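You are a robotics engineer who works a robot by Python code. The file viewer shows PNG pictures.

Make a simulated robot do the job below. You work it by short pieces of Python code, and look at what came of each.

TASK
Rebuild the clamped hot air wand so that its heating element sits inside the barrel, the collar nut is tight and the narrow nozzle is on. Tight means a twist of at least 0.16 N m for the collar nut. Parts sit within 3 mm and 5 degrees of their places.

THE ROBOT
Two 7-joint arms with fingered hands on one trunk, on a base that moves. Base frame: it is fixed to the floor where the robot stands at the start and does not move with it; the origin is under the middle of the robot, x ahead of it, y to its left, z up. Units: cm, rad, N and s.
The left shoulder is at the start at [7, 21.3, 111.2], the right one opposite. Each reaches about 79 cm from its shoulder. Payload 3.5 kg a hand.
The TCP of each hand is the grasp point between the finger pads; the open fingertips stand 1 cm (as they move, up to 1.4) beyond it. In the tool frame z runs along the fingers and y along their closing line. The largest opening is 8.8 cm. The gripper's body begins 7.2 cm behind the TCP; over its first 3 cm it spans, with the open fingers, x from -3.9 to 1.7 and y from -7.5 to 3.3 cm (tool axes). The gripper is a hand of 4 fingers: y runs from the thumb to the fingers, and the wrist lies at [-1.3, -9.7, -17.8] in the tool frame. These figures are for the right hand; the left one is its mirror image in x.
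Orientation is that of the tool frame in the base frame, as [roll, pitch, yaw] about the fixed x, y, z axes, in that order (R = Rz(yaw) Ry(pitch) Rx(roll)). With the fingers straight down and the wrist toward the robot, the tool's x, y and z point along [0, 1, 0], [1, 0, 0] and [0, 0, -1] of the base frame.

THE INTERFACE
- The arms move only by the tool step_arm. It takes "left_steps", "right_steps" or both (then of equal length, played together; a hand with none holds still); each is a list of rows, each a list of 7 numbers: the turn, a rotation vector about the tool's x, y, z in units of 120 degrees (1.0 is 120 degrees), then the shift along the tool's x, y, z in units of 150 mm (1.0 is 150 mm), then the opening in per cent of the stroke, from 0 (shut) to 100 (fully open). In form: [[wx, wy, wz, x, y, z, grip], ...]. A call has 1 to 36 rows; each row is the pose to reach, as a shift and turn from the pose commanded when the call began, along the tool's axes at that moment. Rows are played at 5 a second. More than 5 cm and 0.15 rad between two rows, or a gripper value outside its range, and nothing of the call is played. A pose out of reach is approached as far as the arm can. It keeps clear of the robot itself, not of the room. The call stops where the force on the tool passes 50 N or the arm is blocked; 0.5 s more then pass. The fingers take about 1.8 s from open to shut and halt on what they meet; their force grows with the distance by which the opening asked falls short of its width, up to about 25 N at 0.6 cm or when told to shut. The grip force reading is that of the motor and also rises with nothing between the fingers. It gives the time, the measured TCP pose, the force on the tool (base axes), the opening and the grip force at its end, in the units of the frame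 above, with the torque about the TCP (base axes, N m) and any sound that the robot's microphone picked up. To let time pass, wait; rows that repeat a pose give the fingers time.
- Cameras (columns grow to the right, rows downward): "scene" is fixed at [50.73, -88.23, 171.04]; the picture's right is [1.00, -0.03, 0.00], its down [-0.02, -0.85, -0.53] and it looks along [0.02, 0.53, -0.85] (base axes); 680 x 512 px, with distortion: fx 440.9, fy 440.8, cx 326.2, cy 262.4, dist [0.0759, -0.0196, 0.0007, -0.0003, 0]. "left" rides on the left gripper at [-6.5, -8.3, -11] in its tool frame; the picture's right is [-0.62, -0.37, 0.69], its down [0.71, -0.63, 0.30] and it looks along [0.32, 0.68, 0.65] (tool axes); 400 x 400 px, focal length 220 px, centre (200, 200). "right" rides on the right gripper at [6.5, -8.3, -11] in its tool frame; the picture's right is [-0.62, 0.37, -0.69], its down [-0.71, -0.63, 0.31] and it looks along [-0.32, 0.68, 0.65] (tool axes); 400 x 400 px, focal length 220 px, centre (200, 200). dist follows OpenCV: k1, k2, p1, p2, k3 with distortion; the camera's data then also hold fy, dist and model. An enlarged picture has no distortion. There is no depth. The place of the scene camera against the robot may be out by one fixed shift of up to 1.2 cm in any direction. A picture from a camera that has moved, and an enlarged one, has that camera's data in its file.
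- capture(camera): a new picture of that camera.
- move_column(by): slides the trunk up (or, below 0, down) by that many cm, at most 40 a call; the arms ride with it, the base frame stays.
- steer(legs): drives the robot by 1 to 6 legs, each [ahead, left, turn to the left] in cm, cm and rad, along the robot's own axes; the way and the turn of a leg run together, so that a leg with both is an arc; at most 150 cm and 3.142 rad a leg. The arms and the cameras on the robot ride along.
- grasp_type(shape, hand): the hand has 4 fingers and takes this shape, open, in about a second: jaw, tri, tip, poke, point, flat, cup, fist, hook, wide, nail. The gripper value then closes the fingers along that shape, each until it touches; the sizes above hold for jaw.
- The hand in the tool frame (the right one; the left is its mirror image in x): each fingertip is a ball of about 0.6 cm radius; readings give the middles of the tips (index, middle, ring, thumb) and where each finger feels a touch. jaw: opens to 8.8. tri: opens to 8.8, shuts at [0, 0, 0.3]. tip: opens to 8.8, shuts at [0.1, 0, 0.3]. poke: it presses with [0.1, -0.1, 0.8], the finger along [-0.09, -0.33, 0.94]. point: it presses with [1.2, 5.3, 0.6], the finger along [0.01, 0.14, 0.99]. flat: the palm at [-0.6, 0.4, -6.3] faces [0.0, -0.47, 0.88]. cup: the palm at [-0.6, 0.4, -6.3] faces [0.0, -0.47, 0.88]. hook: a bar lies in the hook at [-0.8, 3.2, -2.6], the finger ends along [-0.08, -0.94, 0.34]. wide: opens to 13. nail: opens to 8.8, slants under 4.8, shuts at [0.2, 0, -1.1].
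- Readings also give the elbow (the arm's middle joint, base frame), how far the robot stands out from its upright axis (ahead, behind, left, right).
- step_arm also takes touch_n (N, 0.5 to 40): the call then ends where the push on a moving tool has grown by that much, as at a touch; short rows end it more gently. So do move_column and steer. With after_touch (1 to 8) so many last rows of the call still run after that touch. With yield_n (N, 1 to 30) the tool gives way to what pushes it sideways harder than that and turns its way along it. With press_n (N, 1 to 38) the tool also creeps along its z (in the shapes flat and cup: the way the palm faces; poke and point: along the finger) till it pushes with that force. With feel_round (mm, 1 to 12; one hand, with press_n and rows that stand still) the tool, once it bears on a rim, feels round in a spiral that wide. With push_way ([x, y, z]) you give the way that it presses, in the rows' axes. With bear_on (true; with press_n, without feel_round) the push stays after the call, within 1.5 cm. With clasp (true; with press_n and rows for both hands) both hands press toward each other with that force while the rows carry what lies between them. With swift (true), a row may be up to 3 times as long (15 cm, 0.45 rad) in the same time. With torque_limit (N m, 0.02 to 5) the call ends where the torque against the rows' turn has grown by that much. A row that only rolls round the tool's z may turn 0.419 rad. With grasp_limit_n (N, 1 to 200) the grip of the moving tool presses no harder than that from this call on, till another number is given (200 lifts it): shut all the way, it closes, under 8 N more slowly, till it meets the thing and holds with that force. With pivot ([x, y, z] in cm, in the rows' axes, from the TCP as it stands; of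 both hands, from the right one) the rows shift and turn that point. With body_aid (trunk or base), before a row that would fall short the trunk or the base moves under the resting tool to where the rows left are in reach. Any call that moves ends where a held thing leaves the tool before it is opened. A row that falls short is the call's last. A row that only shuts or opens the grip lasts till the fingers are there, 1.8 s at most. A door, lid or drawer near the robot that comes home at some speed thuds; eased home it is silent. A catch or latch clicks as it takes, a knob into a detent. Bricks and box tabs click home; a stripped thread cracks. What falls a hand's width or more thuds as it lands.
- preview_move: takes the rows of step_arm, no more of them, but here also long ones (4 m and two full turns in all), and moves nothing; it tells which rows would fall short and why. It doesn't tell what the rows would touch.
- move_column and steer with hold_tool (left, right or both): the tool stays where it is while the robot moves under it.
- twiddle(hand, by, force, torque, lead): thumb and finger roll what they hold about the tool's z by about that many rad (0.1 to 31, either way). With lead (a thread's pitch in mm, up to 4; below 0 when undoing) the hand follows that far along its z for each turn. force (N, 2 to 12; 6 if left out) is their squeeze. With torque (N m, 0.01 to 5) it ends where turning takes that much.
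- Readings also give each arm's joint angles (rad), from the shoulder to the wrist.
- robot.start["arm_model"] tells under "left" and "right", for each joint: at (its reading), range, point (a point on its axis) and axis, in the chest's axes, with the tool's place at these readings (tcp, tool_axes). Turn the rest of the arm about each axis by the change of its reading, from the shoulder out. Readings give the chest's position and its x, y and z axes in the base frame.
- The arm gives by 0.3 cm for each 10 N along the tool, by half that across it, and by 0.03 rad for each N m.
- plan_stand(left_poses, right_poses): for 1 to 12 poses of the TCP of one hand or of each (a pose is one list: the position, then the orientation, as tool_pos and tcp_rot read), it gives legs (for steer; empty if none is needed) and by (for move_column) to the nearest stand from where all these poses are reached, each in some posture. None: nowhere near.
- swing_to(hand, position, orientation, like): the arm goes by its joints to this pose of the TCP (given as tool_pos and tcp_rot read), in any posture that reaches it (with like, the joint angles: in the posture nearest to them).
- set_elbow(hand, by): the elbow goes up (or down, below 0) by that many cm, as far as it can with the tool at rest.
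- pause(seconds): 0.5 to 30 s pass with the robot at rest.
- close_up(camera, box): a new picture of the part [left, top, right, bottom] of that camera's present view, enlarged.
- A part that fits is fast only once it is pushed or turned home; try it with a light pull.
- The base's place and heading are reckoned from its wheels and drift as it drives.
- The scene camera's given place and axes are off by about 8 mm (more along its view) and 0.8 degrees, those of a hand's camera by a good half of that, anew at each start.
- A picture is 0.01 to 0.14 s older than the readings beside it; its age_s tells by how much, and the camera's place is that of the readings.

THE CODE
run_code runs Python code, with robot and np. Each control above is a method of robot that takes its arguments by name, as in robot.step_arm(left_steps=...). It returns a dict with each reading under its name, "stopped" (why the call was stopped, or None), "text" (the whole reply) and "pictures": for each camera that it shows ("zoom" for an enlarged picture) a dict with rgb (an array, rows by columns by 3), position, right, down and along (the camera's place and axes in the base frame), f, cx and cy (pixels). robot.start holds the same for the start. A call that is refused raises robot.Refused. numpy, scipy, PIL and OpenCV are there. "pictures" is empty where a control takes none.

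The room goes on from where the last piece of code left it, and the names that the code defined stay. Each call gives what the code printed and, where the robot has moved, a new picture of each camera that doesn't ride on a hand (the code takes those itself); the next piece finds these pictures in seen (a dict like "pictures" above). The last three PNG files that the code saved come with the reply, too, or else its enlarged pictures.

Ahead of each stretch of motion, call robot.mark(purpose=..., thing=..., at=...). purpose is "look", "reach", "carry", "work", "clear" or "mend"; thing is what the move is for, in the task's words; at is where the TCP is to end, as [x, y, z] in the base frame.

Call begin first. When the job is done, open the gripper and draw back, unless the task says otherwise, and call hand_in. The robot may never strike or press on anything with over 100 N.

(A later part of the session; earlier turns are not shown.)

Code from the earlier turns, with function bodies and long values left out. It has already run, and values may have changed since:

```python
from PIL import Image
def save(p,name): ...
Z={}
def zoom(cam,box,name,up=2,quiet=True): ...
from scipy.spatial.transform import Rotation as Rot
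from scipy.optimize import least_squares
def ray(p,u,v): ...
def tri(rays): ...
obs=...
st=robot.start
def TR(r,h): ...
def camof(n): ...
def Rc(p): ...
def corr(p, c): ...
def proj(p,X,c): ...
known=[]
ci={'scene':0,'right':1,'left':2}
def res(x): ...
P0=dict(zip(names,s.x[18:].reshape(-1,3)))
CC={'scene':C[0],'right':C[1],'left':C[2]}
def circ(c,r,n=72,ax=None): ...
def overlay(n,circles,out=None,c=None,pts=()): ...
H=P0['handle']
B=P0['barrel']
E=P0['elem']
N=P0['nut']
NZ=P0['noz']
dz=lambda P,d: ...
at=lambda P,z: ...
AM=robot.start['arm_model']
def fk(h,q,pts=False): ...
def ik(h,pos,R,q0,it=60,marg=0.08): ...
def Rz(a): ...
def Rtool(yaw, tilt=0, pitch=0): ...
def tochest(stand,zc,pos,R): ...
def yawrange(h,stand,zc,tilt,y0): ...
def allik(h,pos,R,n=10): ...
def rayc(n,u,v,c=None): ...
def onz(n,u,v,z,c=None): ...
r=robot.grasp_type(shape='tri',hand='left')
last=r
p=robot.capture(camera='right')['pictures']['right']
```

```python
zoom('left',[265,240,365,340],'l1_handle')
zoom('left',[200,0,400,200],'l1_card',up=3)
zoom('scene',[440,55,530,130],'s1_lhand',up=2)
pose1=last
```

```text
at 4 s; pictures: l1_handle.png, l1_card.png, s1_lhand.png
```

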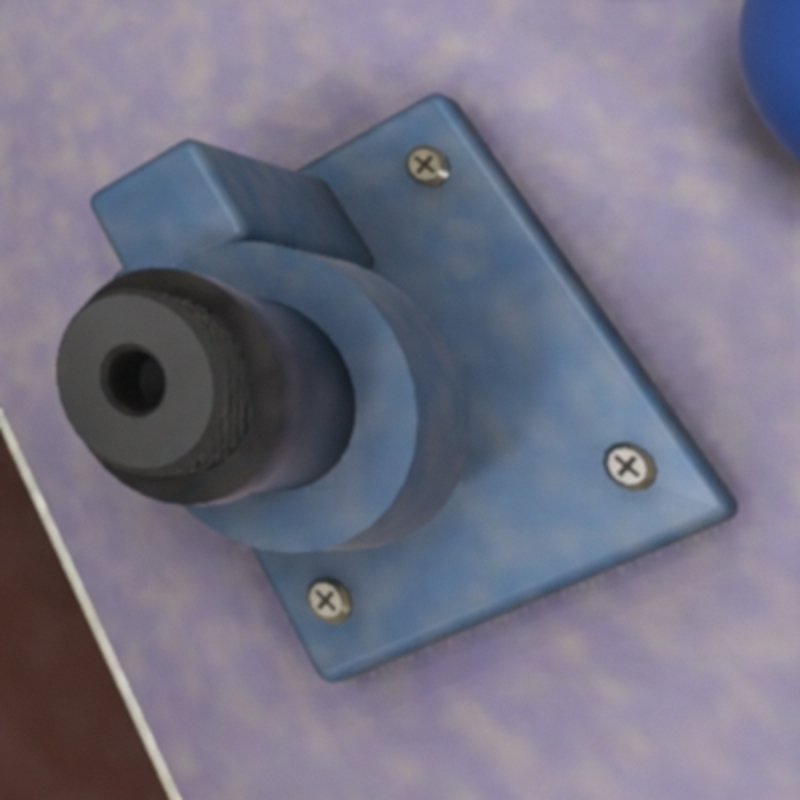

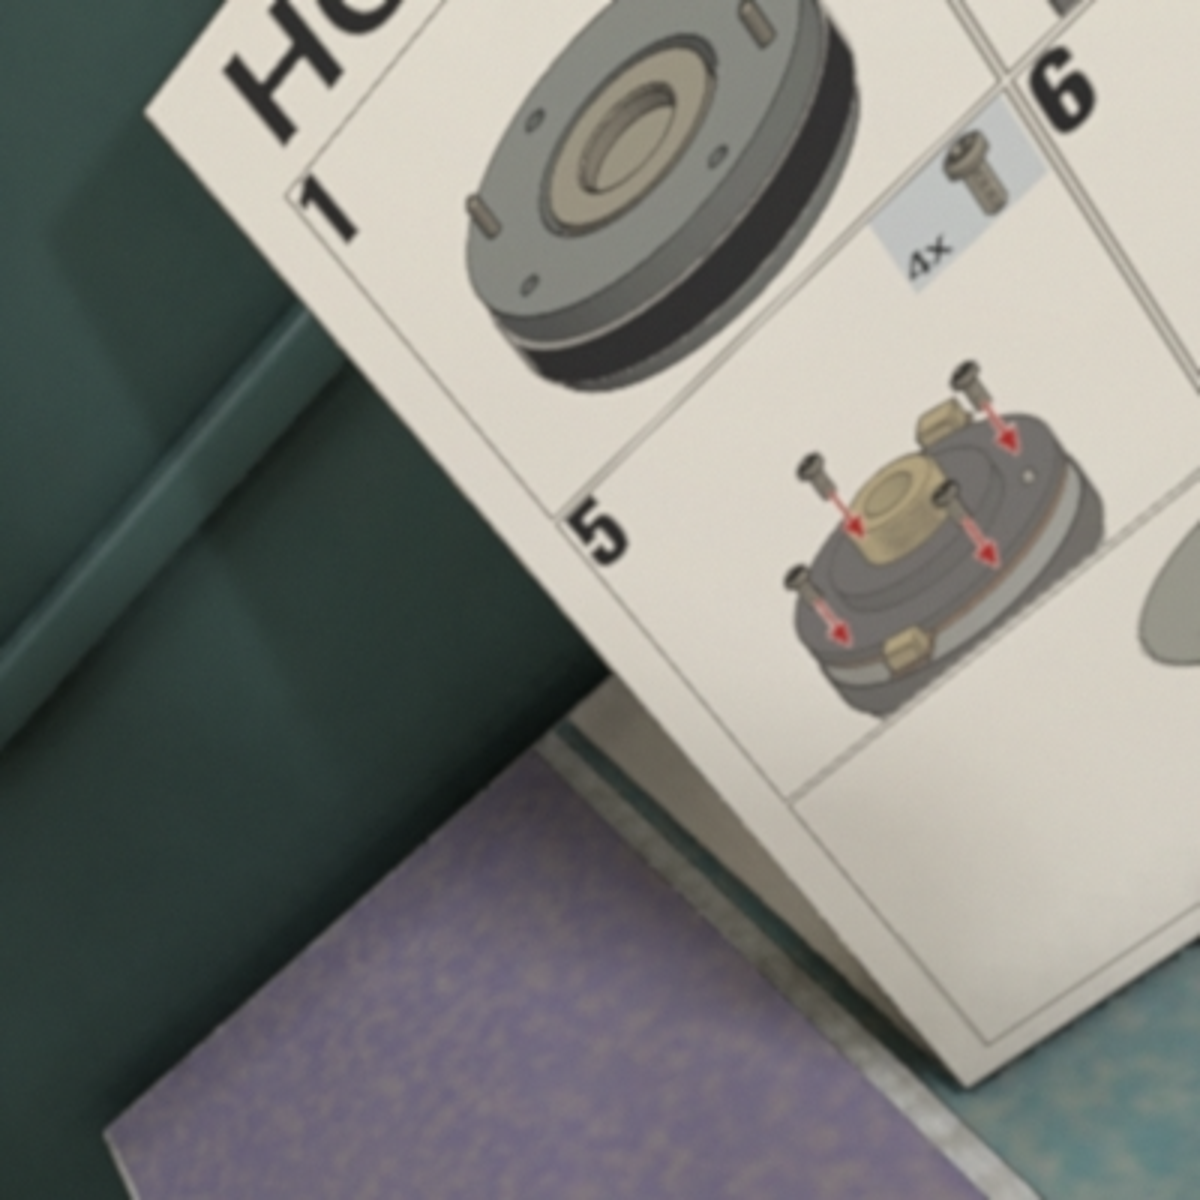

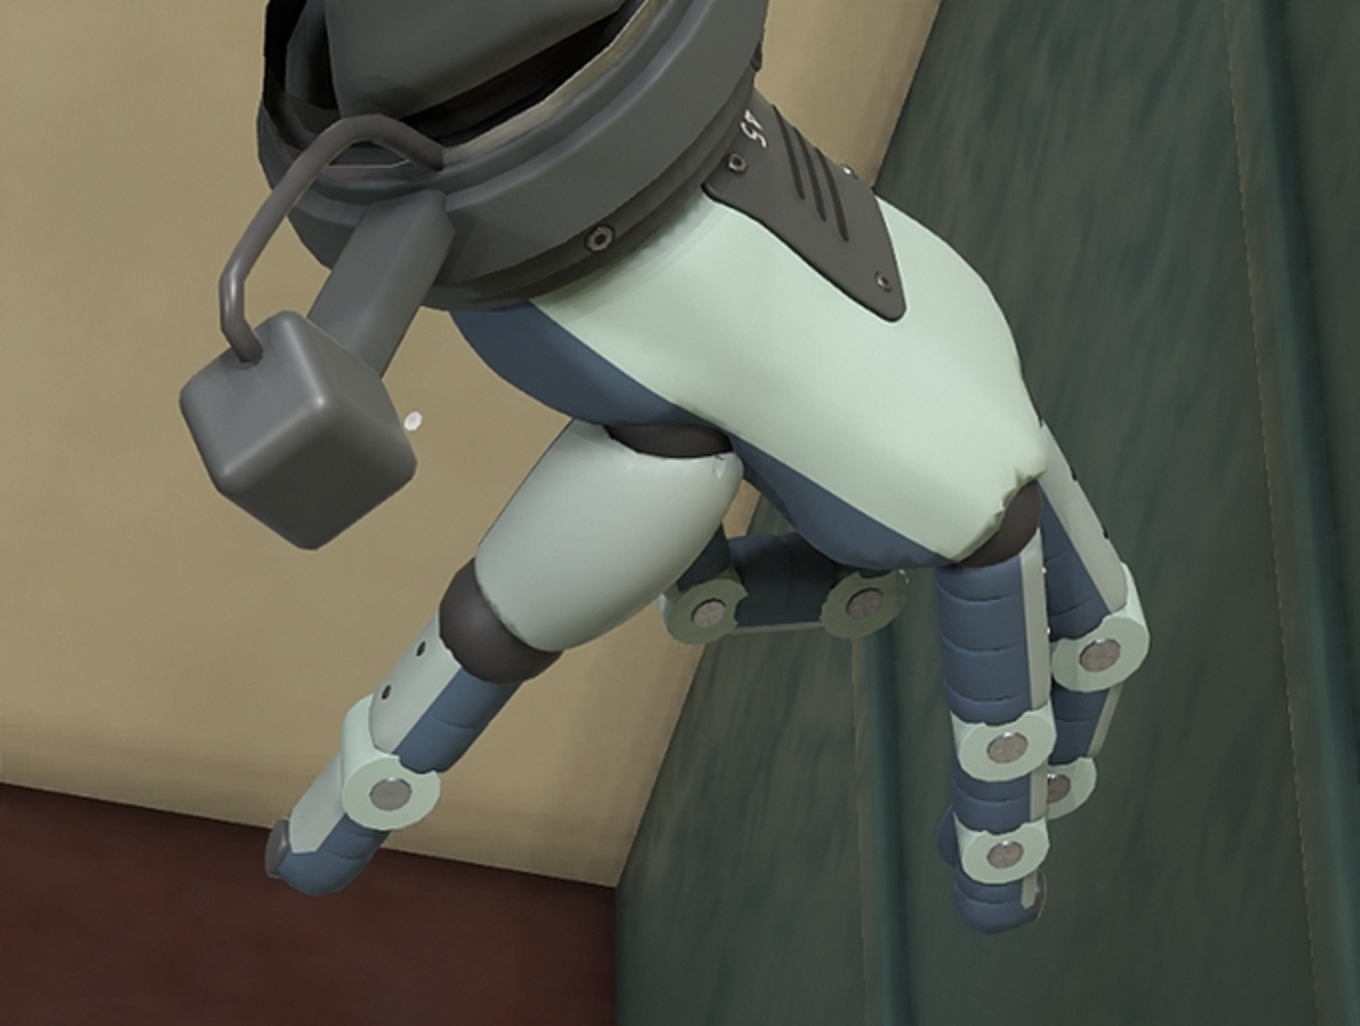

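```python
for n in Z: Z[n].setdefault('pose', 1 if n[:2] in ('l1','r1','s1') else 0)
def add(n,**kw):
    for k,uv in kw.items(): obs.setdefault(k,[]).append((n,)+tuple(uv))
add('l1_handle',handle=(133.5,380),scr1=(627,466),scr2=(425,164),scr3=(326,599))
add('l1_card',cardTL=(144,111),cardBL=(965,1086),tcornerFL=(104,1133))
add('r1',cardBL=(55,155),m3=(14,271))
t,R=TR(pose1,'left')
known.append(('s1_lhand',t+R@np.array(pose1['left_fingertips'][3]),(321,848)))
known.append(('s1_lhand',t+R@np.array(pose1['left_fingertips'][0]),(996,890)))
levels=[['tcornerNL','tcornerFL','matA','matB'],['rk1','rk2','rk3'],['scr1','scr2','scr3'],['m1','m2','m3','m4'],['cardTL','cardTR']]
verts=[]
PW=dict(P0); PC={}; DR=np.zeros(3)
def BA(verbose=True):
    global CC,PW,PC,DR
    names=list(obs)
    keys=sorted({(camof(n),Z[n]['pose']) for k in obs for n,_,_ in obs[k] if n[0]!='s'})
    X0=np.array([PW[k] if k in PW else tri([rayc(n,u,v) for n,u,v in obs[k]])[0] for k in names])
    nk=len(keys)
    def unpack(x): return x[:18].reshape(3,6),x[18:21],x[21:21+6*nk].reshape(nk,6),x[21+6*nk:].reshape(-1,3)
    O=np.array([60,-20,0.])
    def res(x,det=False):
        C,D,Pc,X=unpack(x); r=[]; lab=[]; Q=Rz(D[2])
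        def cc(n): return C[0] if n[0]=='s' else C[ci[camof(n)]]+Pc[keys.index((camof(n),Z[n]['pose']))]
        for k,P in zip(names,X):
            for n,u,v in obs[k]:
                Pp=Q.T@(P-O-[D[0],D[1],0])+O if (n[0]!='s' and Z[n]['pose']==0) else P
                e=proj(Z[n],Pp,cc(n))-[u,v]; r+=list(e/1.5); lab.append((k,n,e))
        for n,P,uv in known:
            if n[0]=='s':
                Pp=Q@(P-O)+O+[D[0],D[1],0] if Z[n]['pose']==0 else P
                e=proj(Z[n],Pp,C[0])-uv
            else: e=proj(Z[n],P,C[ci[camof(n)]])-uv
            r+=list(e/6); lab.append(('tip',n,e))
        r+=list(C[0,:3]/0.01)+list(C[0,3:]/0.9)+list(C[1,:3]/0.006)+list(C[1,3:]/0.35)+list(C[2,:3]/0.006)+list(C[2,3:]/0.35)
        r+=list(D/[0.5,0.5,0.01])+list((Pc/([0.0012]*3+[0.04]*3)).ravel())
        g_=lambda k:X[names.index(k)]
        for g in levels:
            m=np.mean([g_(k)[2] for k in g]); r+=[(g_(k)[2]-m)/0.04 for k in g]
        return lab if det else np.array(r)
    x0=np.r_[np.array([CC['scene'],CC['right'],CC['left']]).ravel(),DR,np.array([PC.get(k,np.zeros(6)) for k in keys]).ravel(),X0.ravel()]
    s=least_squares(res,x0,loss='soft_l1',f_scale=2,x_scale='jac',max_nfev=12)
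    C,D,Pc,X=unpack(s.x); CC={'scene':C[0],'right':C[1],'left':C[2]}; DR=D; PW=dict(zip(names,X)); PC=dict(zip(keys,Pc))
    cov=np.linalg.inv(s.jac.T@s.jac); sd=unpack(np.sqrt(np.diag(cov)))
    if verbose:
        print('cost',s.cost,'drift',D); print(C); print('sd',sd[0])
        for k in ['handle','barrel','elem','nut','noz','scr1','rk1','matA']: print(k,PW[k],sd[3][names.index(k)])
        print('big:',[(k,n,e.round(1).tolist()) for k,n,e in res(s.x,True) if np.abs(e).max()>4])
BA()
```

```text
cost 65.78180046936939 drift [-0.032 -0.003  0.   ]
[[-0.013  0.001  0.007  0.61   0.026  0.938]
 [ 0.004  0.003 -0.005 -0.091 -0.312 -0.406]
 [ 0.004 -0.001 -0.001  0.139  0.584  0.335]]
sd [[0.002 0.003 0.003 0.303 0.207 0.274]
 [0.002 0.002 0.002 0.083 0.078 0.084]
 [0.003 0.003 0.002 0.088 0.087 0.126]]
handle [ 85.387 -12.281  90.411] [0.121 0.13  0.134]
barrel [ 71.928 -13.308  88.143] [0.124 0.138 0.128]
elem [73.396 -5.935 86.897] [0.135 0.15  0.136]
nut [ 70.14  -22.47   79.972] [0.134 0.132 0.17 ]
noz [ 48.057 -76.077  82.221] [0.203 0.211 0.162]
scr1 [ 82.513 -14.694  79.326] [0.124 0.133 0.165]
rk1 [ 69.686 -14.811  79.229] [0.124 0.143 0.159]
matA [ 53.266 -19.388  78.026] [0.134 0.172 0.195]
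big: [('tip', 's_rhand', [-4.5, -5.3]), ('tip', 's_lhand', [5.7, -8.8]), ('tip', 'r_q2', [3.9, -4.3]), ('tip', 'l_q', [1.1, 5.2]), ('tip', 'l_q', [3.9, 7.5]), ('tip', 's1_lhand', [-16.3, 5.3]), ('tip', 's1_lhand', [-24.5, 10.7])]
at 4 s; pictures: none, as the robot has not moved
```

```python
r=robot.capture(camera='left'); print(r['text'][:600]); print(r.keys())
for n in ['l1','l1_handle','l1_card']: print(Z[n]['position'],Z[n]['along'])
t,R=TR(pose1,'left'); print(t+R@[-6.5,-8.3,-11])
t,R=TR(st,'left'); print(R.T@(Z['l_q']['position']-t), R.T@Rc(Z['l_q']))
```

```text
taken
dict_keys(['stopped', 'text', 'taken', 'pictures'])
[ 76.86 -22.09 117.85] [ 0.699  0.288 -0.655]
[ 76.86 -22.09 117.85] [ 0.699  0.288 -0.655]
[ 76.86 -22.09 117.85] [ 0.699  0.288 -0.655]
[ 76.968 -22.151 117.898]
[ -6.558  -8.26  -10.859] [[-0.618  0.715  0.326]
 [-0.367 -0.63   0.684]
 [ 0.695  0.303  0.652]]
at 4 s; pictures: none, as the robot has not moved
```

```python
for h in ('left','right'):
    t,R=TR(st,h); p=st['pictures'][h]; print(h,'start',R.T@(p['position']-t), Rot.from_matrix(R.T@Rc(p)).as_rotvec())
    p=Z['l_q' if h=='left' else 'r_q1']; print(h,'zoom',R.T@(p['position']-t), Rot.from_matrix(R.T@Rc(p)).as_rotvec())
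    t,R=TR(pose1,h); p=Z[h[0]+'1']; print(h,'1',R.T@(p['position']-t), Rot.from_matrix(R.T@Rc(p)).as_rotvec())
pv=robot.preview_move(left_steps=[[0,0,0,0,0,0,100]]); print(pv['text'])
```

```text
left start [ -6.558  -8.26  -10.859] [-0.789 -0.763 -2.24 ]
left zoom [ -6.558  -8.26  -10.859] [-0.789 -0.763 -2.24 ]
left 1 [ -6.446  -8.411 -10.951] [-0.786 -0.763 -2.242]
right start [  6.403  -8.337 -11.002] [-0.788  0.766  2.241]
right zoom [  6.403  -8.337 -11.002] [-0.788  0.766  2.241]
right 1 [  6.327  -8.189 -10.981] [-0.782  0.762  2.241]
every row is in reach
left fingertips at the last pose, as now bent (base frame): [[90.3, -17.0, 106.8], [90.5, -15.6, 106.7], [85.0, -13.8, 111.2], [80.5, -15.8, 106.9]]
at 4 s; pictures: scene
```

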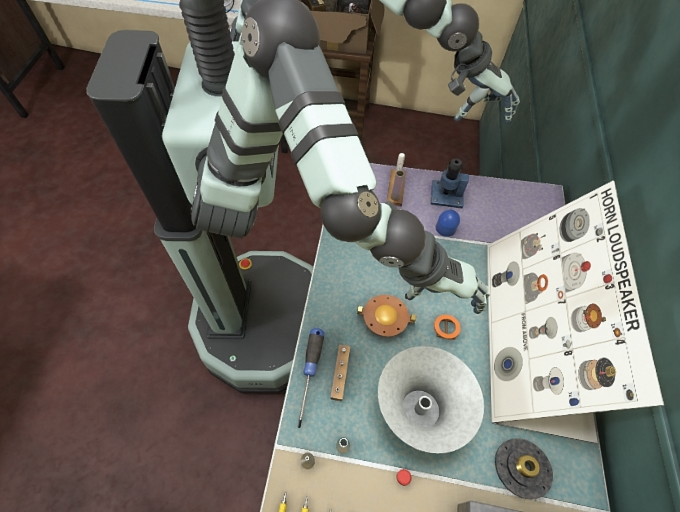

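```python
MOUNT={'left':(np.array([-6.5,-8.3,-11.]),Rot.from_rotvec([-0.7865,-0.7635,-2.241]).as_matrix()),
       'right':(np.array([6.5,-8.3,-11.]),Rot.from_rotvec([-0.7865,0.7635,2.241]).as_matrix())}
def campose(p,h):
    R=Rc(p)@MOUNT[h][1].T; return np.array(p['position'])-R@MOUNT[h][0],R
CMD={'left':campose(Z['l1'],'left'),'right':campose(Z['r1'],'right')}
GR={'left':100,'right':100}
POSE=[1]
def relrow(t0,R0,t,R,g):
    return list(Rot.from_matrix(R0.T@R).as_rotvec()/np.radians(120))+list(R0.T@(np.array(t)-t0)/15)+[float(np.clip(g,0,100))]
def path(h,wps,v=3.0,w=0.11,n=None,ease=True,smooth=True):
    # wps: list of (pos,R,grip); returns absolute samples
    t0,R0=CMD[h]; W=[(np.array(t0),R0,GR[h])]+[(np.array(p,float),R,g) for p,R,g in wps]
    L=[max(np.linalg.norm(b[0]-a[0])/v,Rot.from_matrix(a[1].T@b[1]).magnitude()/w,1e-3) for a,b in zip(W,W[1:])]
    S=np.r_[0,np.cumsum(L)]
    if n is None: n=int(np.ceil(S[-1]*(1.3 if ease else 1)))+(1 if ease else 0)
    u=np.arange(1,n+1)/n
    if ease: u=0.45*u+0.55*(3*u**2-2*u**3)
    def ev(s):
        s=np.clip(s,0,S[-1]); i=min(np.searchsorted(S,s,side='right')-1,len(L)-1); f=(s-S[i])/L[i]; a,b=W[i],W[i+1]
        return a[0]+f*(b[0]-a[0]), a[1]@Rot.from_rotvec(f*Rot.from_matrix(a[1].T@b[1]).as_rotvec()).as_matrix(), a[2]+f*(b[2]-a[2])
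    out=[]
    for s in u*S[-1]:
        p,R,g=ev(s)
        if smooth:
            d=min(0.6,s,S[-1]-s); p=(ev(s-d)[0]+p+ev(s+d)[0])/3
        out.append((p,R,g))
    return out
def rows(h,samples): return [relrow(*CMD[h],*s) for s in samples]
KEYS=['tool_pos','wrist_force','ft_torque','gripper_width','grasp_force','fingertips','joint angles','elbow']
def show(r,hs=('left',)):
    print('t',r['time_s'],'stopped:',r['stopped'])
    skip=('time_s','trunk','robot x','stands','chest','left_','right_')
    for l in r['text'].split('\n'):
        if any(l.startswith(h+'_') for h in hs) or not l.startswith(skip): print('  ',l)
def play(samples,preview=False,**kw):
    global last
    a={h+'_steps':rows(h,s) for h,s in samples.items()}
    if preview: print(robot.preview_move(**a)['text']); return
    r=robot.step_arm(**a,**kw); last=r; POSE[0]+=1
    for h,s in samples.items():
        GR[h]=s[-1][2]
        CMD[h]=(s[-1][0],s[-1][1])
        if r['stopped'] or any(k in kw for k in ('press_n','yield_n')): CMD[h]=TR(r,h)
    show(r,tuple(samples)); return r
def zoom(cam,box,name,up=2):
    p=robot.close_up(camera=cam,box=[float(b) for b in box])['pictures']['zoom']; Z[name]=p; p['up']=up; p['pose']=POSE[0]
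    im=Image.fromarray(np.asarray(p['rgb']).astype(np.uint8)); im.resize((im.width*up,im.height*up),Image.BICUBIC).save(name+'.png'); return p
def full(cam,name,savepng=True):
    p=robot.capture(camera=cam)['pictures'][cam]; Z[name]=p; p['up']=2; p['pose']=POSE[0]
    if savepng:
        im=Image.fromarray(p['rgb']); im.resize((im.width*2,im.height*2),Image.BICUBIC).save(name+'.png')
    return p
def zoomat(cam,X,half,name,up=2):
    p=dict(robot.capture(camera=cam)['pictures'][cam]); uv=proj(p,X,CC[cam]); Hh,Ww=p['rgb'].shape[:2]
    hx=half*Ww/Hh
    u=np.clip(uv[0],hx,Ww-hx); v=np.clip(uv[1],half,Hh-half)
    return zoom(cam,[u-hx,v-half,u+hx,v+half],name,up)
H,B,E,N,NZ=[PW[k] for k in ('handle','barrel','elem','nut','noz')]
YE=-30
s1=path('left',[(at(E,95)+[1,-1,0],Rtool(YE),60),(at(E,90.0),Rtool(YE),50)])
play({'left':s1},preview=True)
print(robot.preview_move(left_steps=rows('left',[(at(E,90),Rtool(YE),50),(at(E,85.2),Rtool(YE),50),(at(E,100),Rtool(YE),50),(at(H,100),Rtool(YE),50),(at(H,96),Rtool(YE),50)]))['text'])
print(len(s1))
```

```text
every row is in reach
left fingertips at the last pose, as now bent (base frame): [[77.3, -9.0, 89.9], [78.1, -7.8, 89.8], [74.0, -3.7, 94.3], [69.1, -3.4, 90.0]]
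every row is in reach
left fingertips at the last pose, as now bent (base frame): [[89.3, -15.3, 96.0], [90.1, -14.2, 95.9], [86.0, -10.1, 100.4], [81.1, -9.8, 96.1]]
12
at 4 s; pictures: scene
```

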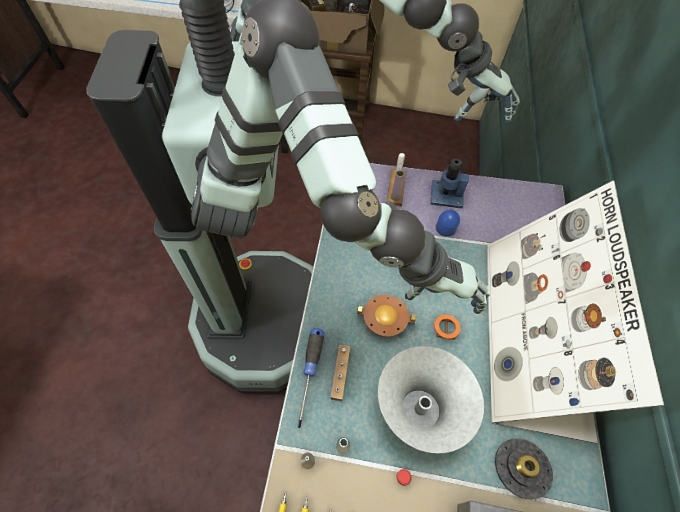

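```python
robot.mark(purpose='reach',thing='heating element',at=list(at(E,85.2)))
r=play({'left':s1})
p=full('left','l2'); print(campose(p,'left')[0],CMD['left'][0], Rot.from_matrix(CMD['left'][1].T@campose(p,'left')[1]).as_rotvec())
zoomat('left',at(E,84),60,'l2_elem'); zoomat('left',(B+H)/2+[0,0,-3],110,'l2_bh',up=3)
```

```text
t 6.8 stopped: None
   left_tool_pos: [73.26, -5.83, 90.2]
   left_tcp_rot: [3.14, -0.002, 1.052]
   left_wrist_force: [0.3, 0.4, 0.5]
   left_ft_torque: [0.01, -0.01, -0.02]
   left_gripper_width: 4.38
   left_grasp_force: 0.1
   left_shape: tri
   left_fingertips: [[-0.72, 2.79, 0.39], [0.68, 2.78, 0.31], [2.15, -0.66, -4.66], [-0.06, -2.9, 0.15]]
   left_joint angles: [2.583, 0.356, 0.232, 2.347, 0.094, 0.298, -0.572]
   left_elbow: [55.38, 11.2, 133.44]
   left joints allow a turn about the tool's z of: [2.967, -1.222]
[73.519 -5.877 90.154] [73.396 -5.935 90.   ] [-0.001 -0.    -0.003]
at 7 s; pictures: scene, l2.png, l2_elem.png, l2_bh.png
```

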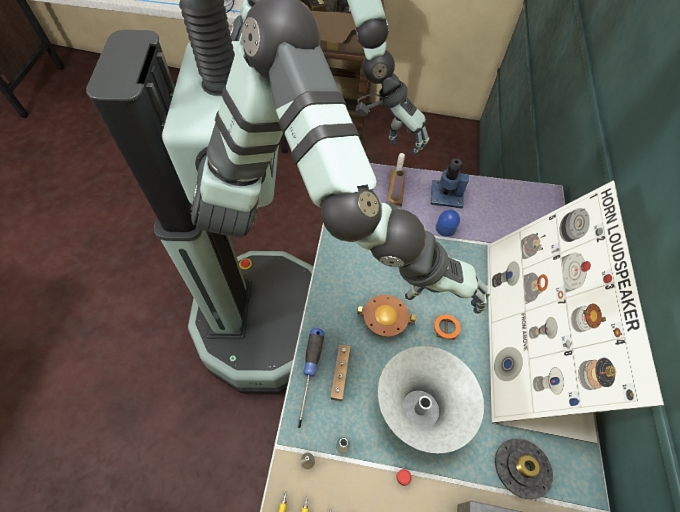

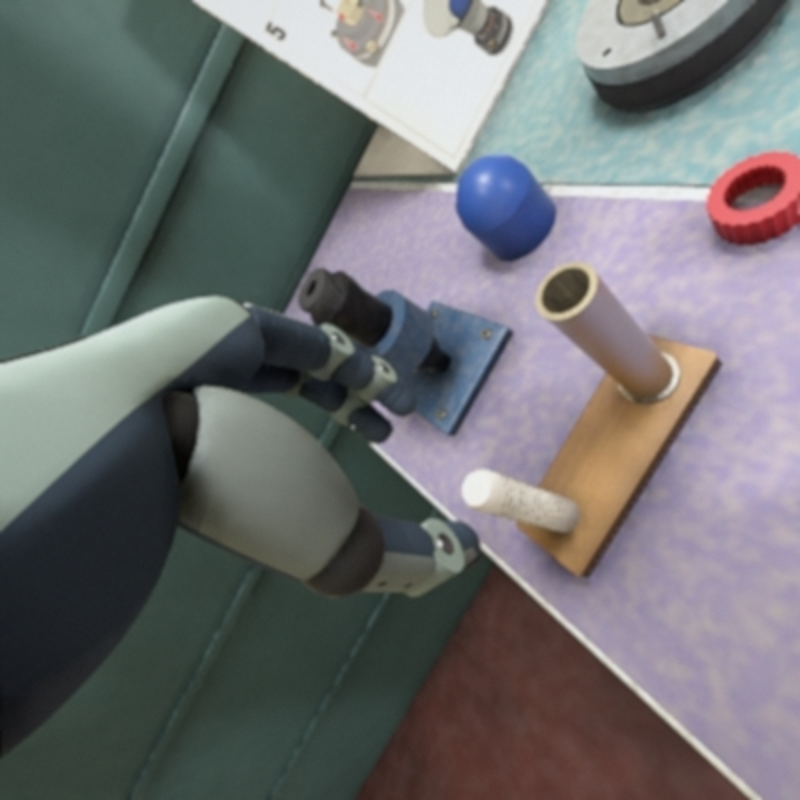

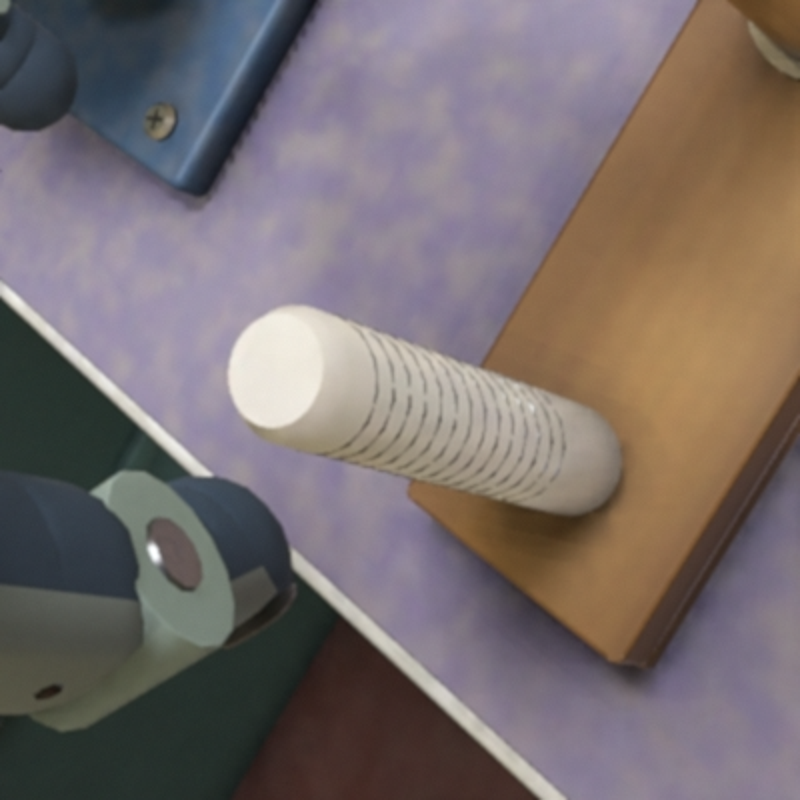

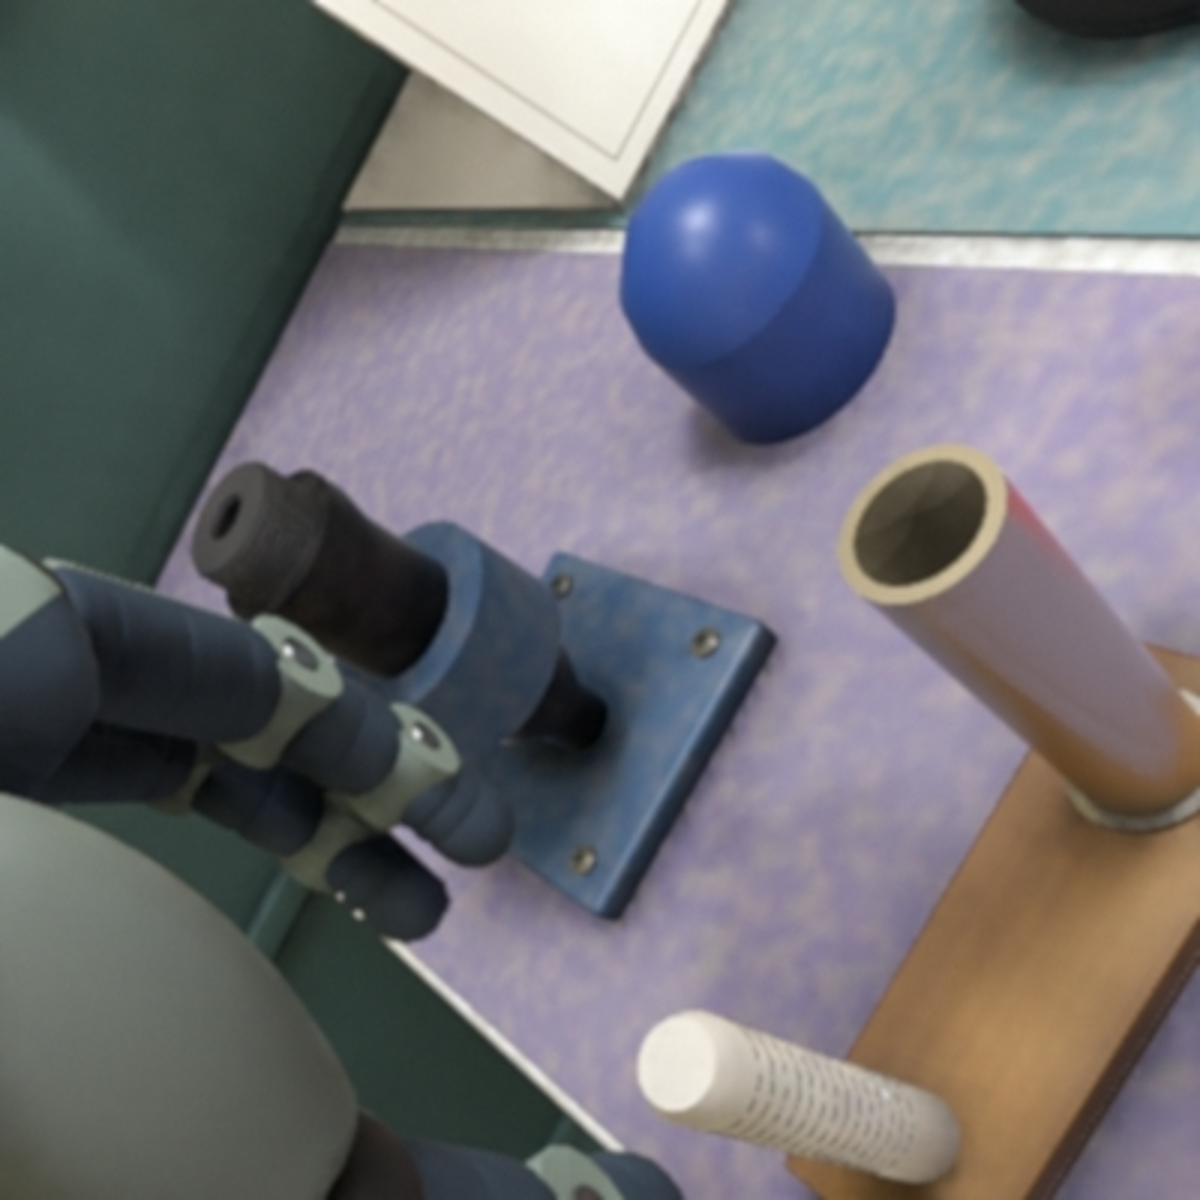

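```python
add('l2_elem',elem=(276,368),scr3=(156,119),rk3=(612,660))
add('l2_bh',handle=(227,515),barrel=(922,523),scr1=(703,641),scr2=(560,583),cardBL=(620,203))
zoomat('left',at(B,82),60,'l2_barrel'); zoom('left',[330,50,400,130],'l2_nut'); zoomat('scene',at(E,89),32,'s2')
BA(); print(PC)
```

```text
cost 36.29815888021581 drift [-0.367  0.116 -0.005]
[[-0.011  0.003  0.013  0.001  0.033  1.167]
 [ 0.004  0.002 -0.004 -0.089 -0.309 -0.374]
 [ 0.005  0.002 -0.001  0.135  0.549  0.312]]
sd [[0.002 0.002 0.002 0.245 0.185 0.204]
 [0.002 0.002 0.002 0.08  0.076 0.082]
 [0.002 0.002 0.002 0.069 0.082 0.088]]
handle [ 85.007 -12.379  90.486] [0.072 0.071 0.084]
barrel [ 71.528 -13.331  88.254] [0.076 0.074 0.085]
elem [73.11  -5.948 86.974] [0.081 0.078 0.093]
nut [ 69.703 -22.441  80.096] [0.104 0.078 0.128]
noz [ 47.387 -75.783  82.233] [0.148 0.148 0.142]
scr1 [ 82.076 -14.782  79.466] [0.078 0.072 0.101]
rk1 [ 69.28  -14.812  79.38 ] [0.079 0.078 0.105]
matA [ 52.895 -19.271  78.181] [0.094 0.102 0.138]
big: [('tip', 's_rhand', [-6.0, -3.8]), ('tip', 's_lhand', [4.2, -7.0]), ('tip', 'r_q2', [4.8, -4.6]), ('tip', 'l_q', [-1.0, 7.2]), ('tip', 'l_q', [1.8, 9.5]), ('tip', 'l_q', [1.5, 4.2]), ('tip', 's1_lhand', [6.3, 2.8]), ('tip', 's1_lhand', [-0.8, 4.7])]
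{('left', 0): array([ 0.   , -0.   ,  0.001, -0.016,  0.001, -0.009]), ('left', 1): array([ 0.001,  0.001, -0.   ,  0.005, -0.035,  0.01 ]), ('left', 2): array([-0.001, -0.   , -0.001,  0.008,  0.003,  0.002]), ('right', 0): array([-0.   ,  0.   , -0.   , -0.009,  0.012,  0.001]), ('right', 1): array([ 0.   , -0.   , -0.   , -0.005, -0.001, -0.005])}
at 7 s; pictures: l2_barrel.png, l2_nut.png, s2.png
```

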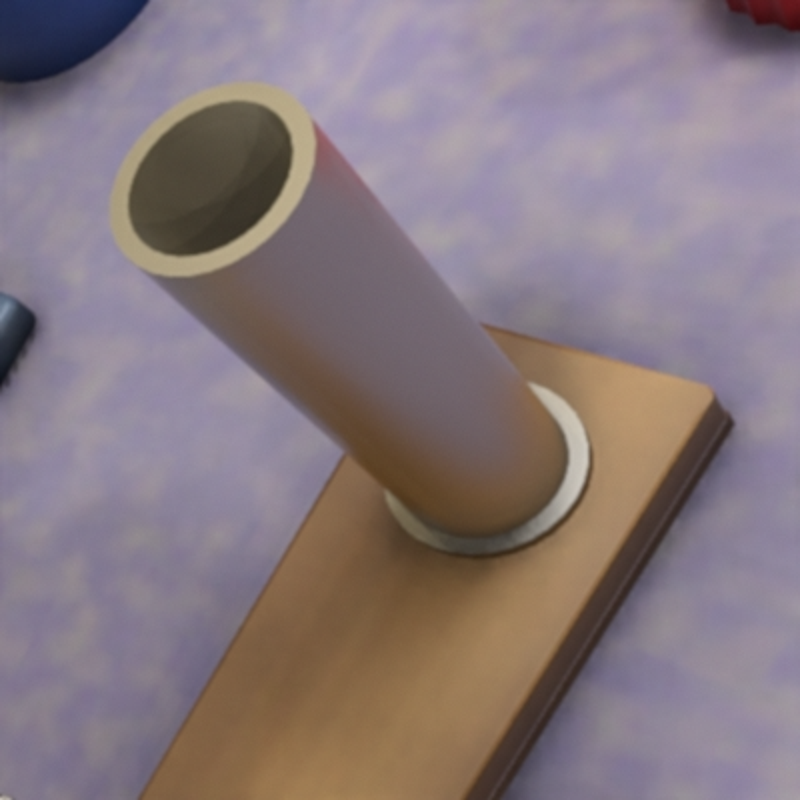

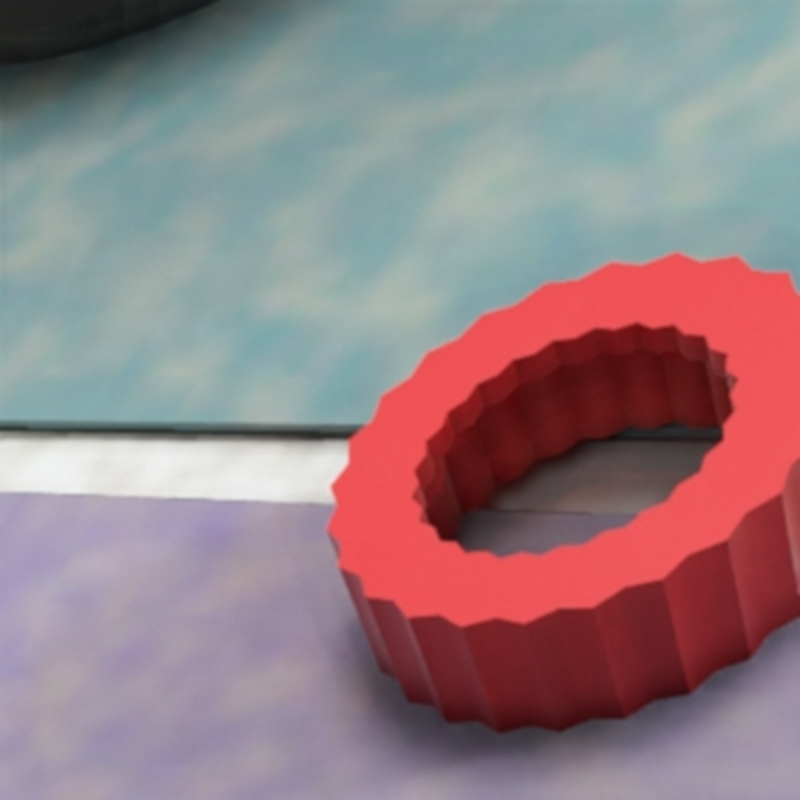

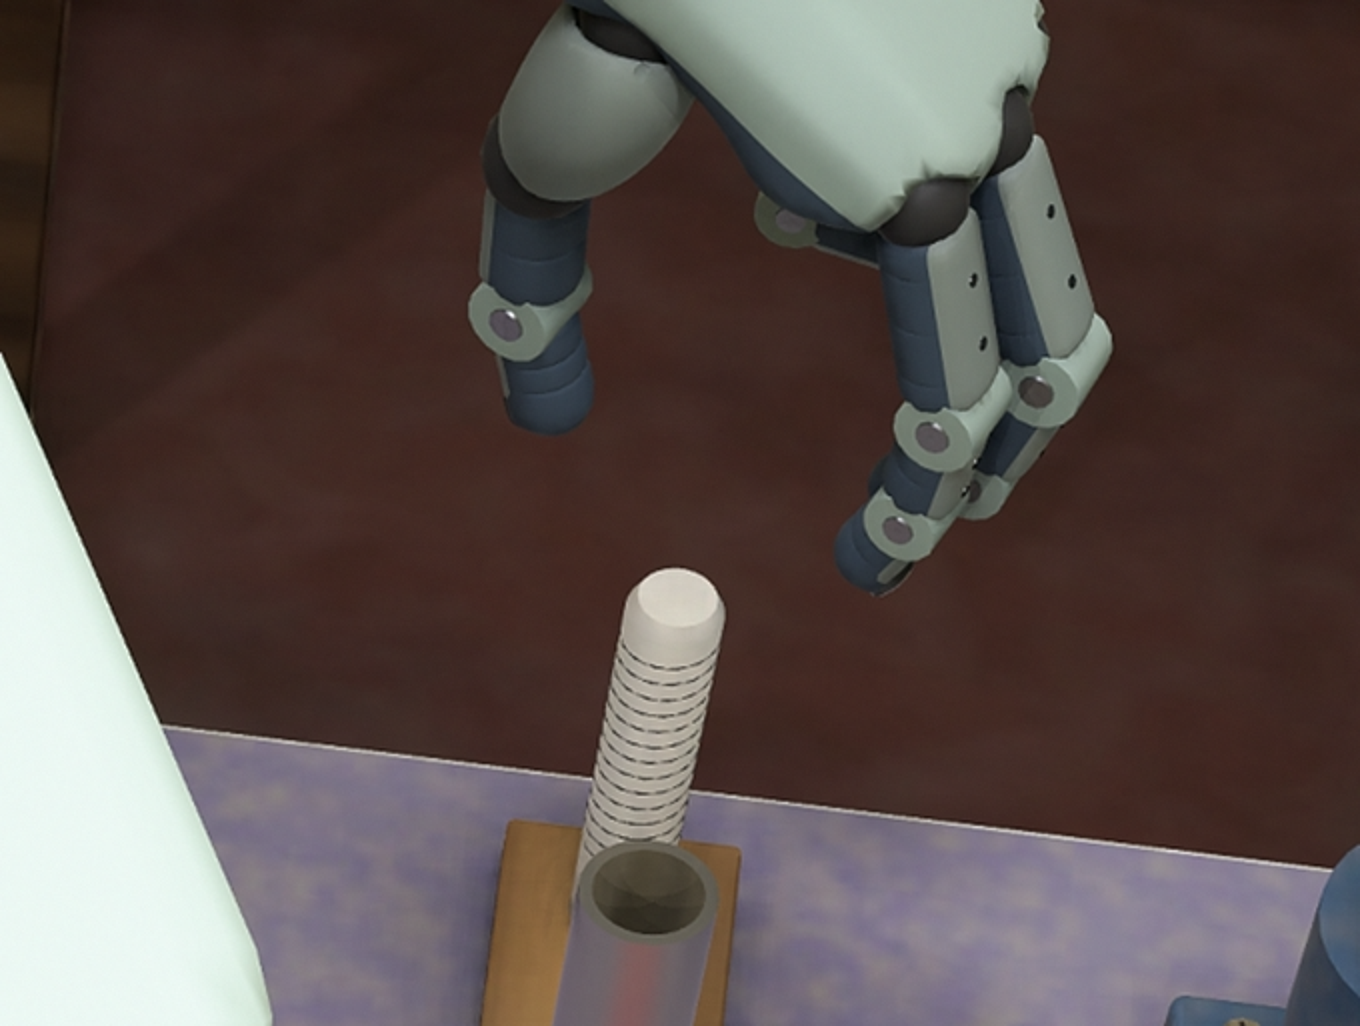

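```python
add('s2',elem=(678,597),barrel=(649,891)); add('l2_barrel',barrel=(212,178),rk1=(713,388))
def tipsW(h,p,r):
    t,R=campose(p,h); return t+np.array(r[h+'_fingertips'])@R.T
T2=tipsW('left',Z['l2'],last)
known=[k for k in known if k[0] not in('l_q',)]
known+=[('s2',T2[3],(549,391)),('s2',T2[0],(878,550)),('l2_bh',T2[0],(468,820)),('l2_bh',T2[1],(402,893))]
BA()
H,B,E,N,NZ=[PW[k] for k in ('handle','barrel','elem','nut','noz')]
def sph(n,X,r=0.6): 
    o,_=corr(Z[n],CC[camof(n)]); return (X,r,X-o)
a=overlay('l2_elem',[(E,0.58),(dz(E,-0.4),0.75),(at(E,79.6),0.75)]+[sph('l2_elem',T2[i]) for i in (0,3)])
b=overlay('l2_barrel',[(B,1.05),(B,0.85),(at(B,79.55),1.3),(at(B,79.55),1.05)])
c_=overlay('l2_nut',[(N,1.78),(N,1.1),(at(N,78.3),1.78)])
d_=overlay('l1_handle',[(H,1.2),(H,0.35),(dz(H,-1.3),1.65)])
def grid(ims,name):
    W=Image.new('RGB',(1600,800*((len(ims)+1)//2)))
    for i,im in enumerate(ims): W.paste(im,(800*(i%2),800*(i//2)))
    W.save(name)
grid([a,b,c_,d_],'ov.png')
```

```text
cost 47.08252591610765 drift [-0.351  0.085 -0.004]
[[-0.012  0.002  0.011  0.074  0.016  1.186]
 [ 0.004  0.001 -0.004 -0.077 -0.329 -0.364]
 [ 0.005  0.004 -0.001  0.119  0.602  0.403]]
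sd [[0.002 0.002 0.002 0.238 0.18  0.191]
 [0.002 0.002 0.002 0.078 0.073 0.079]
 [0.002 0.002 0.002 0.056 0.074 0.079]]
handle [ 85.033 -12.344  90.41 ] [0.06  0.064 0.078]
barrel [ 71.582 -13.306  88.167] [0.055 0.065 0.075]
elem [73.175 -5.907 86.88 ] [0.058 0.07  0.081]
nut [ 69.72  -22.447  80.044] [0.095 0.069 0.122]
noz [ 47.467 -75.836  82.218] [0.143 0.134 0.14 ]
scr1 [ 82.095 -14.761  79.392] [0.067 0.066 0.093]
rk1 [ 69.295 -14.831  79.337] [0.06  0.068 0.094]
matA [ 52.921 -19.287  78.092] [0.083 0.093 0.131]
big: [('elem', 'l_rack', [-6.1, 0.0]), ('rk3', 'l_rack', [-4.1, -1.1]), ('tip', 's_rhand', [-5.4, -5.2]), ('tip', 's_lhand', [5.0, -10.5]), ('tip', 'r_q2', [4.8, -4.1]), ('tip', 's1_lhand', [7.9, 0.3]), ('tip', 's2', [5.0, 1.3]), ('tip', 'l2_bh', [5.5, 9.8]), ('tip', 'l2_bh', [6.0, 6.5])]
at 7 s; pictures: ov.png
```

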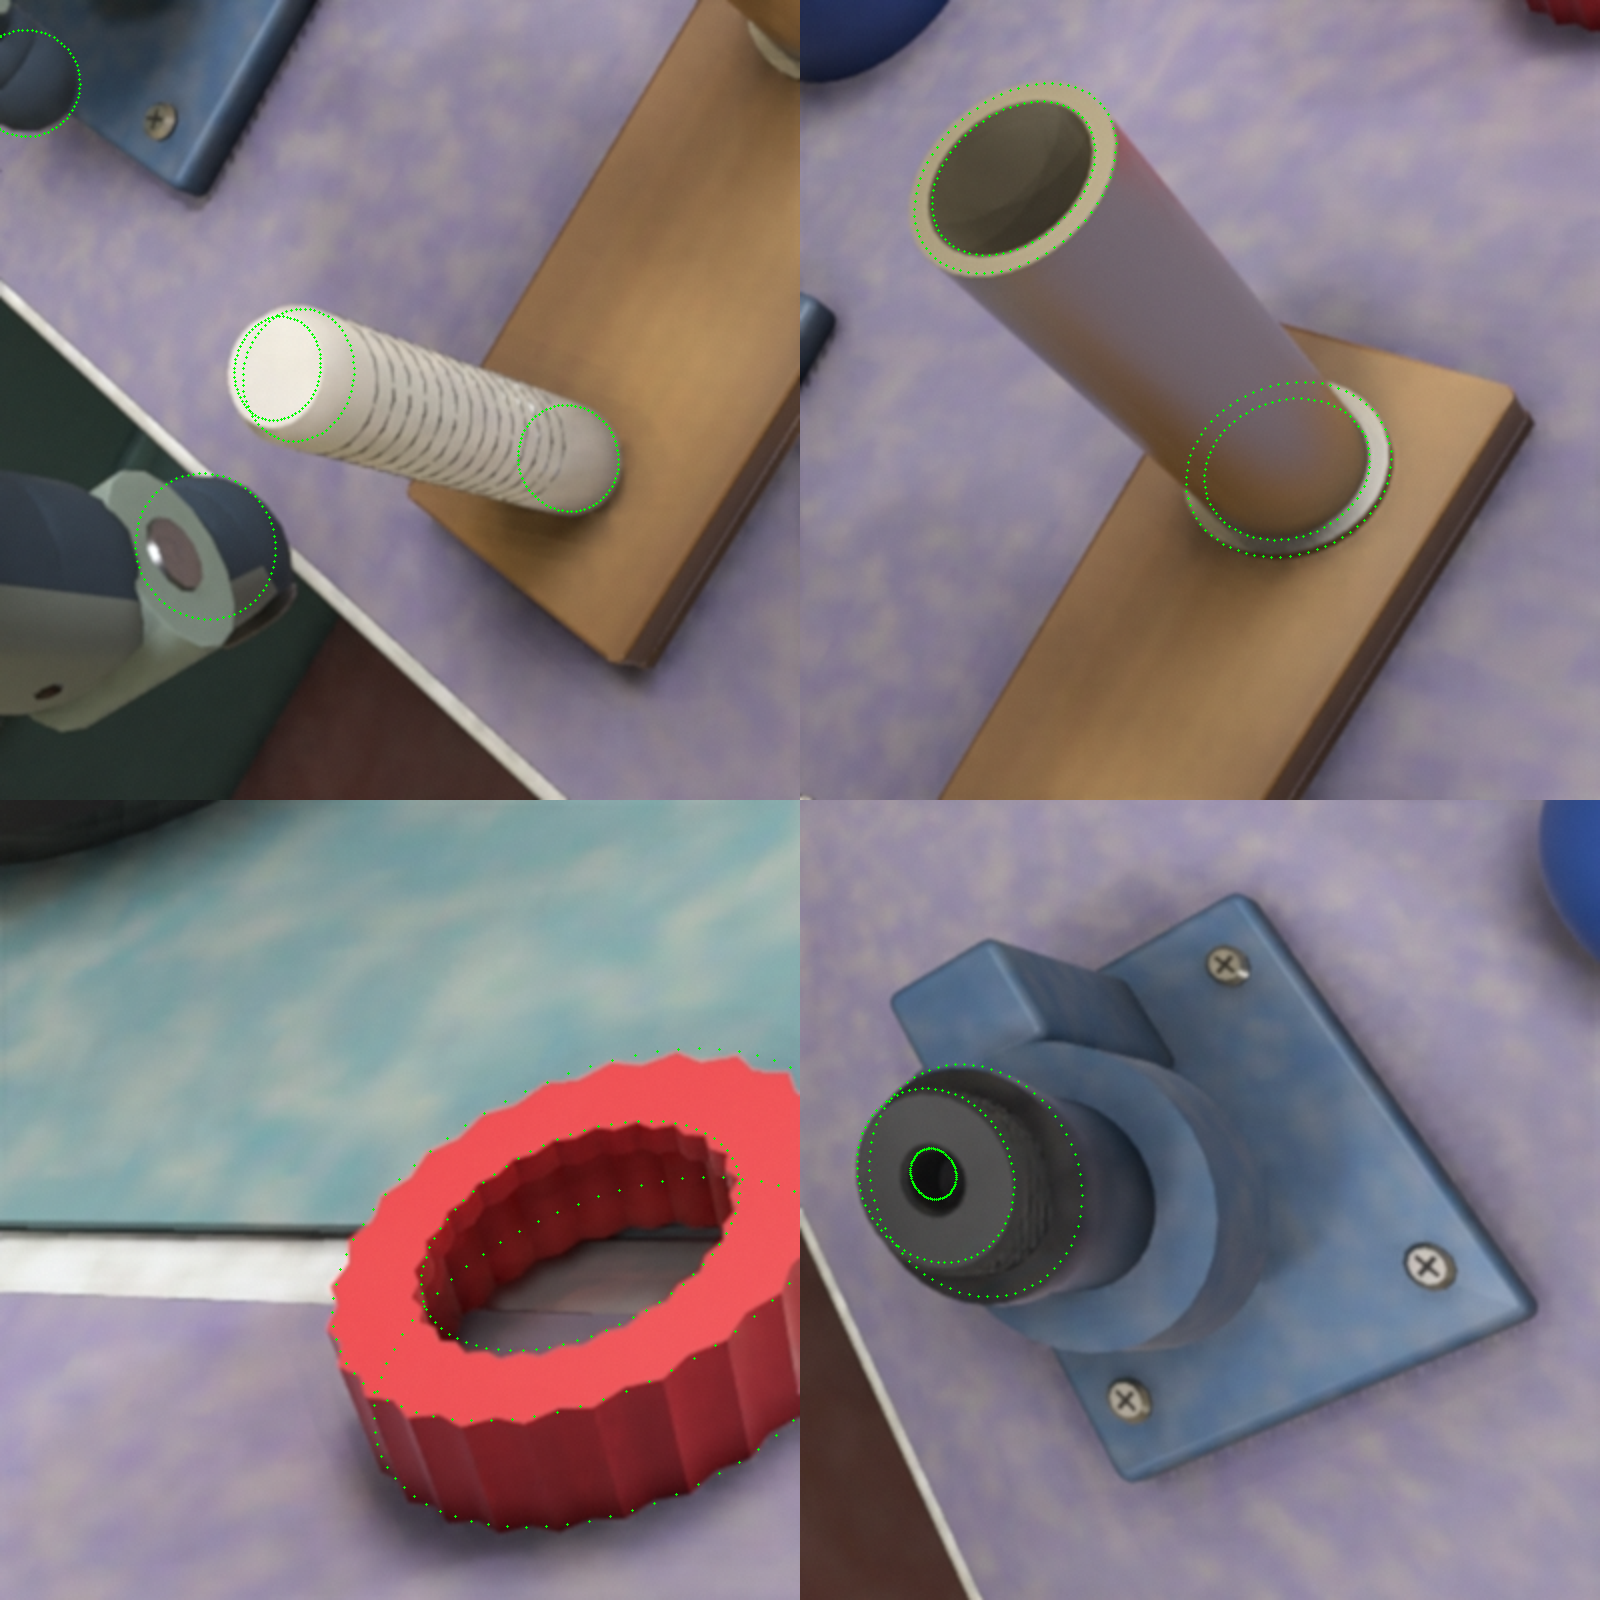

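```python
def sync(h):
    p=robot.capture(camera=h)['pictures'][h]; CMD[h]=campose(p,h); return CMD[h]
sync('left')
tE=at(E,85.1)
s=path('left',[(at(E,88.0),Rtool(YE),42),(tE,Rtool(YE),36)],v=1.6)
s+=[(tE,Rtool(YE),0)]
r=play({'left':s},grasp_limit_n=12)
zoomat('left',at(E,84),60,'l3_elem'); print(campose(Z['l3_elem'],'left')[0])
```

```text
t 10.3 stopped: None
   left_tool_pos: [73.11, -6.03, 85.14]
   left_tcp_rot: [-3.141, -0.002, 1.042]
   left_wrist_force: [-0.6, 0.4, -0.3]
   left_ft_torque: [0.03, -0.02, 0.0]
   left_gripper_width: 0.76
   left_grasp_force: 8.5
   left_shape: tri
   left_fingertips: [[-0.68, 0.64, 0.27], [0.77, 0.9, 0.24], [2.09, -0.57, -5.08], [-0.07, -1.21, 0.21]]
   left_touch: [[-0.52, 0.46, 0.3], [0.57, 0.61, 0.22], -, [0.0, -0.82, 0.41]]
   left_joint angles: [2.389, 0.354, 0.227, 2.318, 0.037, 0.447, -0.656]
   left_elbow: [59.31, 10.82, 129.61]
   left joints allow a turn about the tool's z of: [2.967, -4.189]
[73.074 -5.87  85.113]
at 10 s; pictures: scene, l3_elem.png
```

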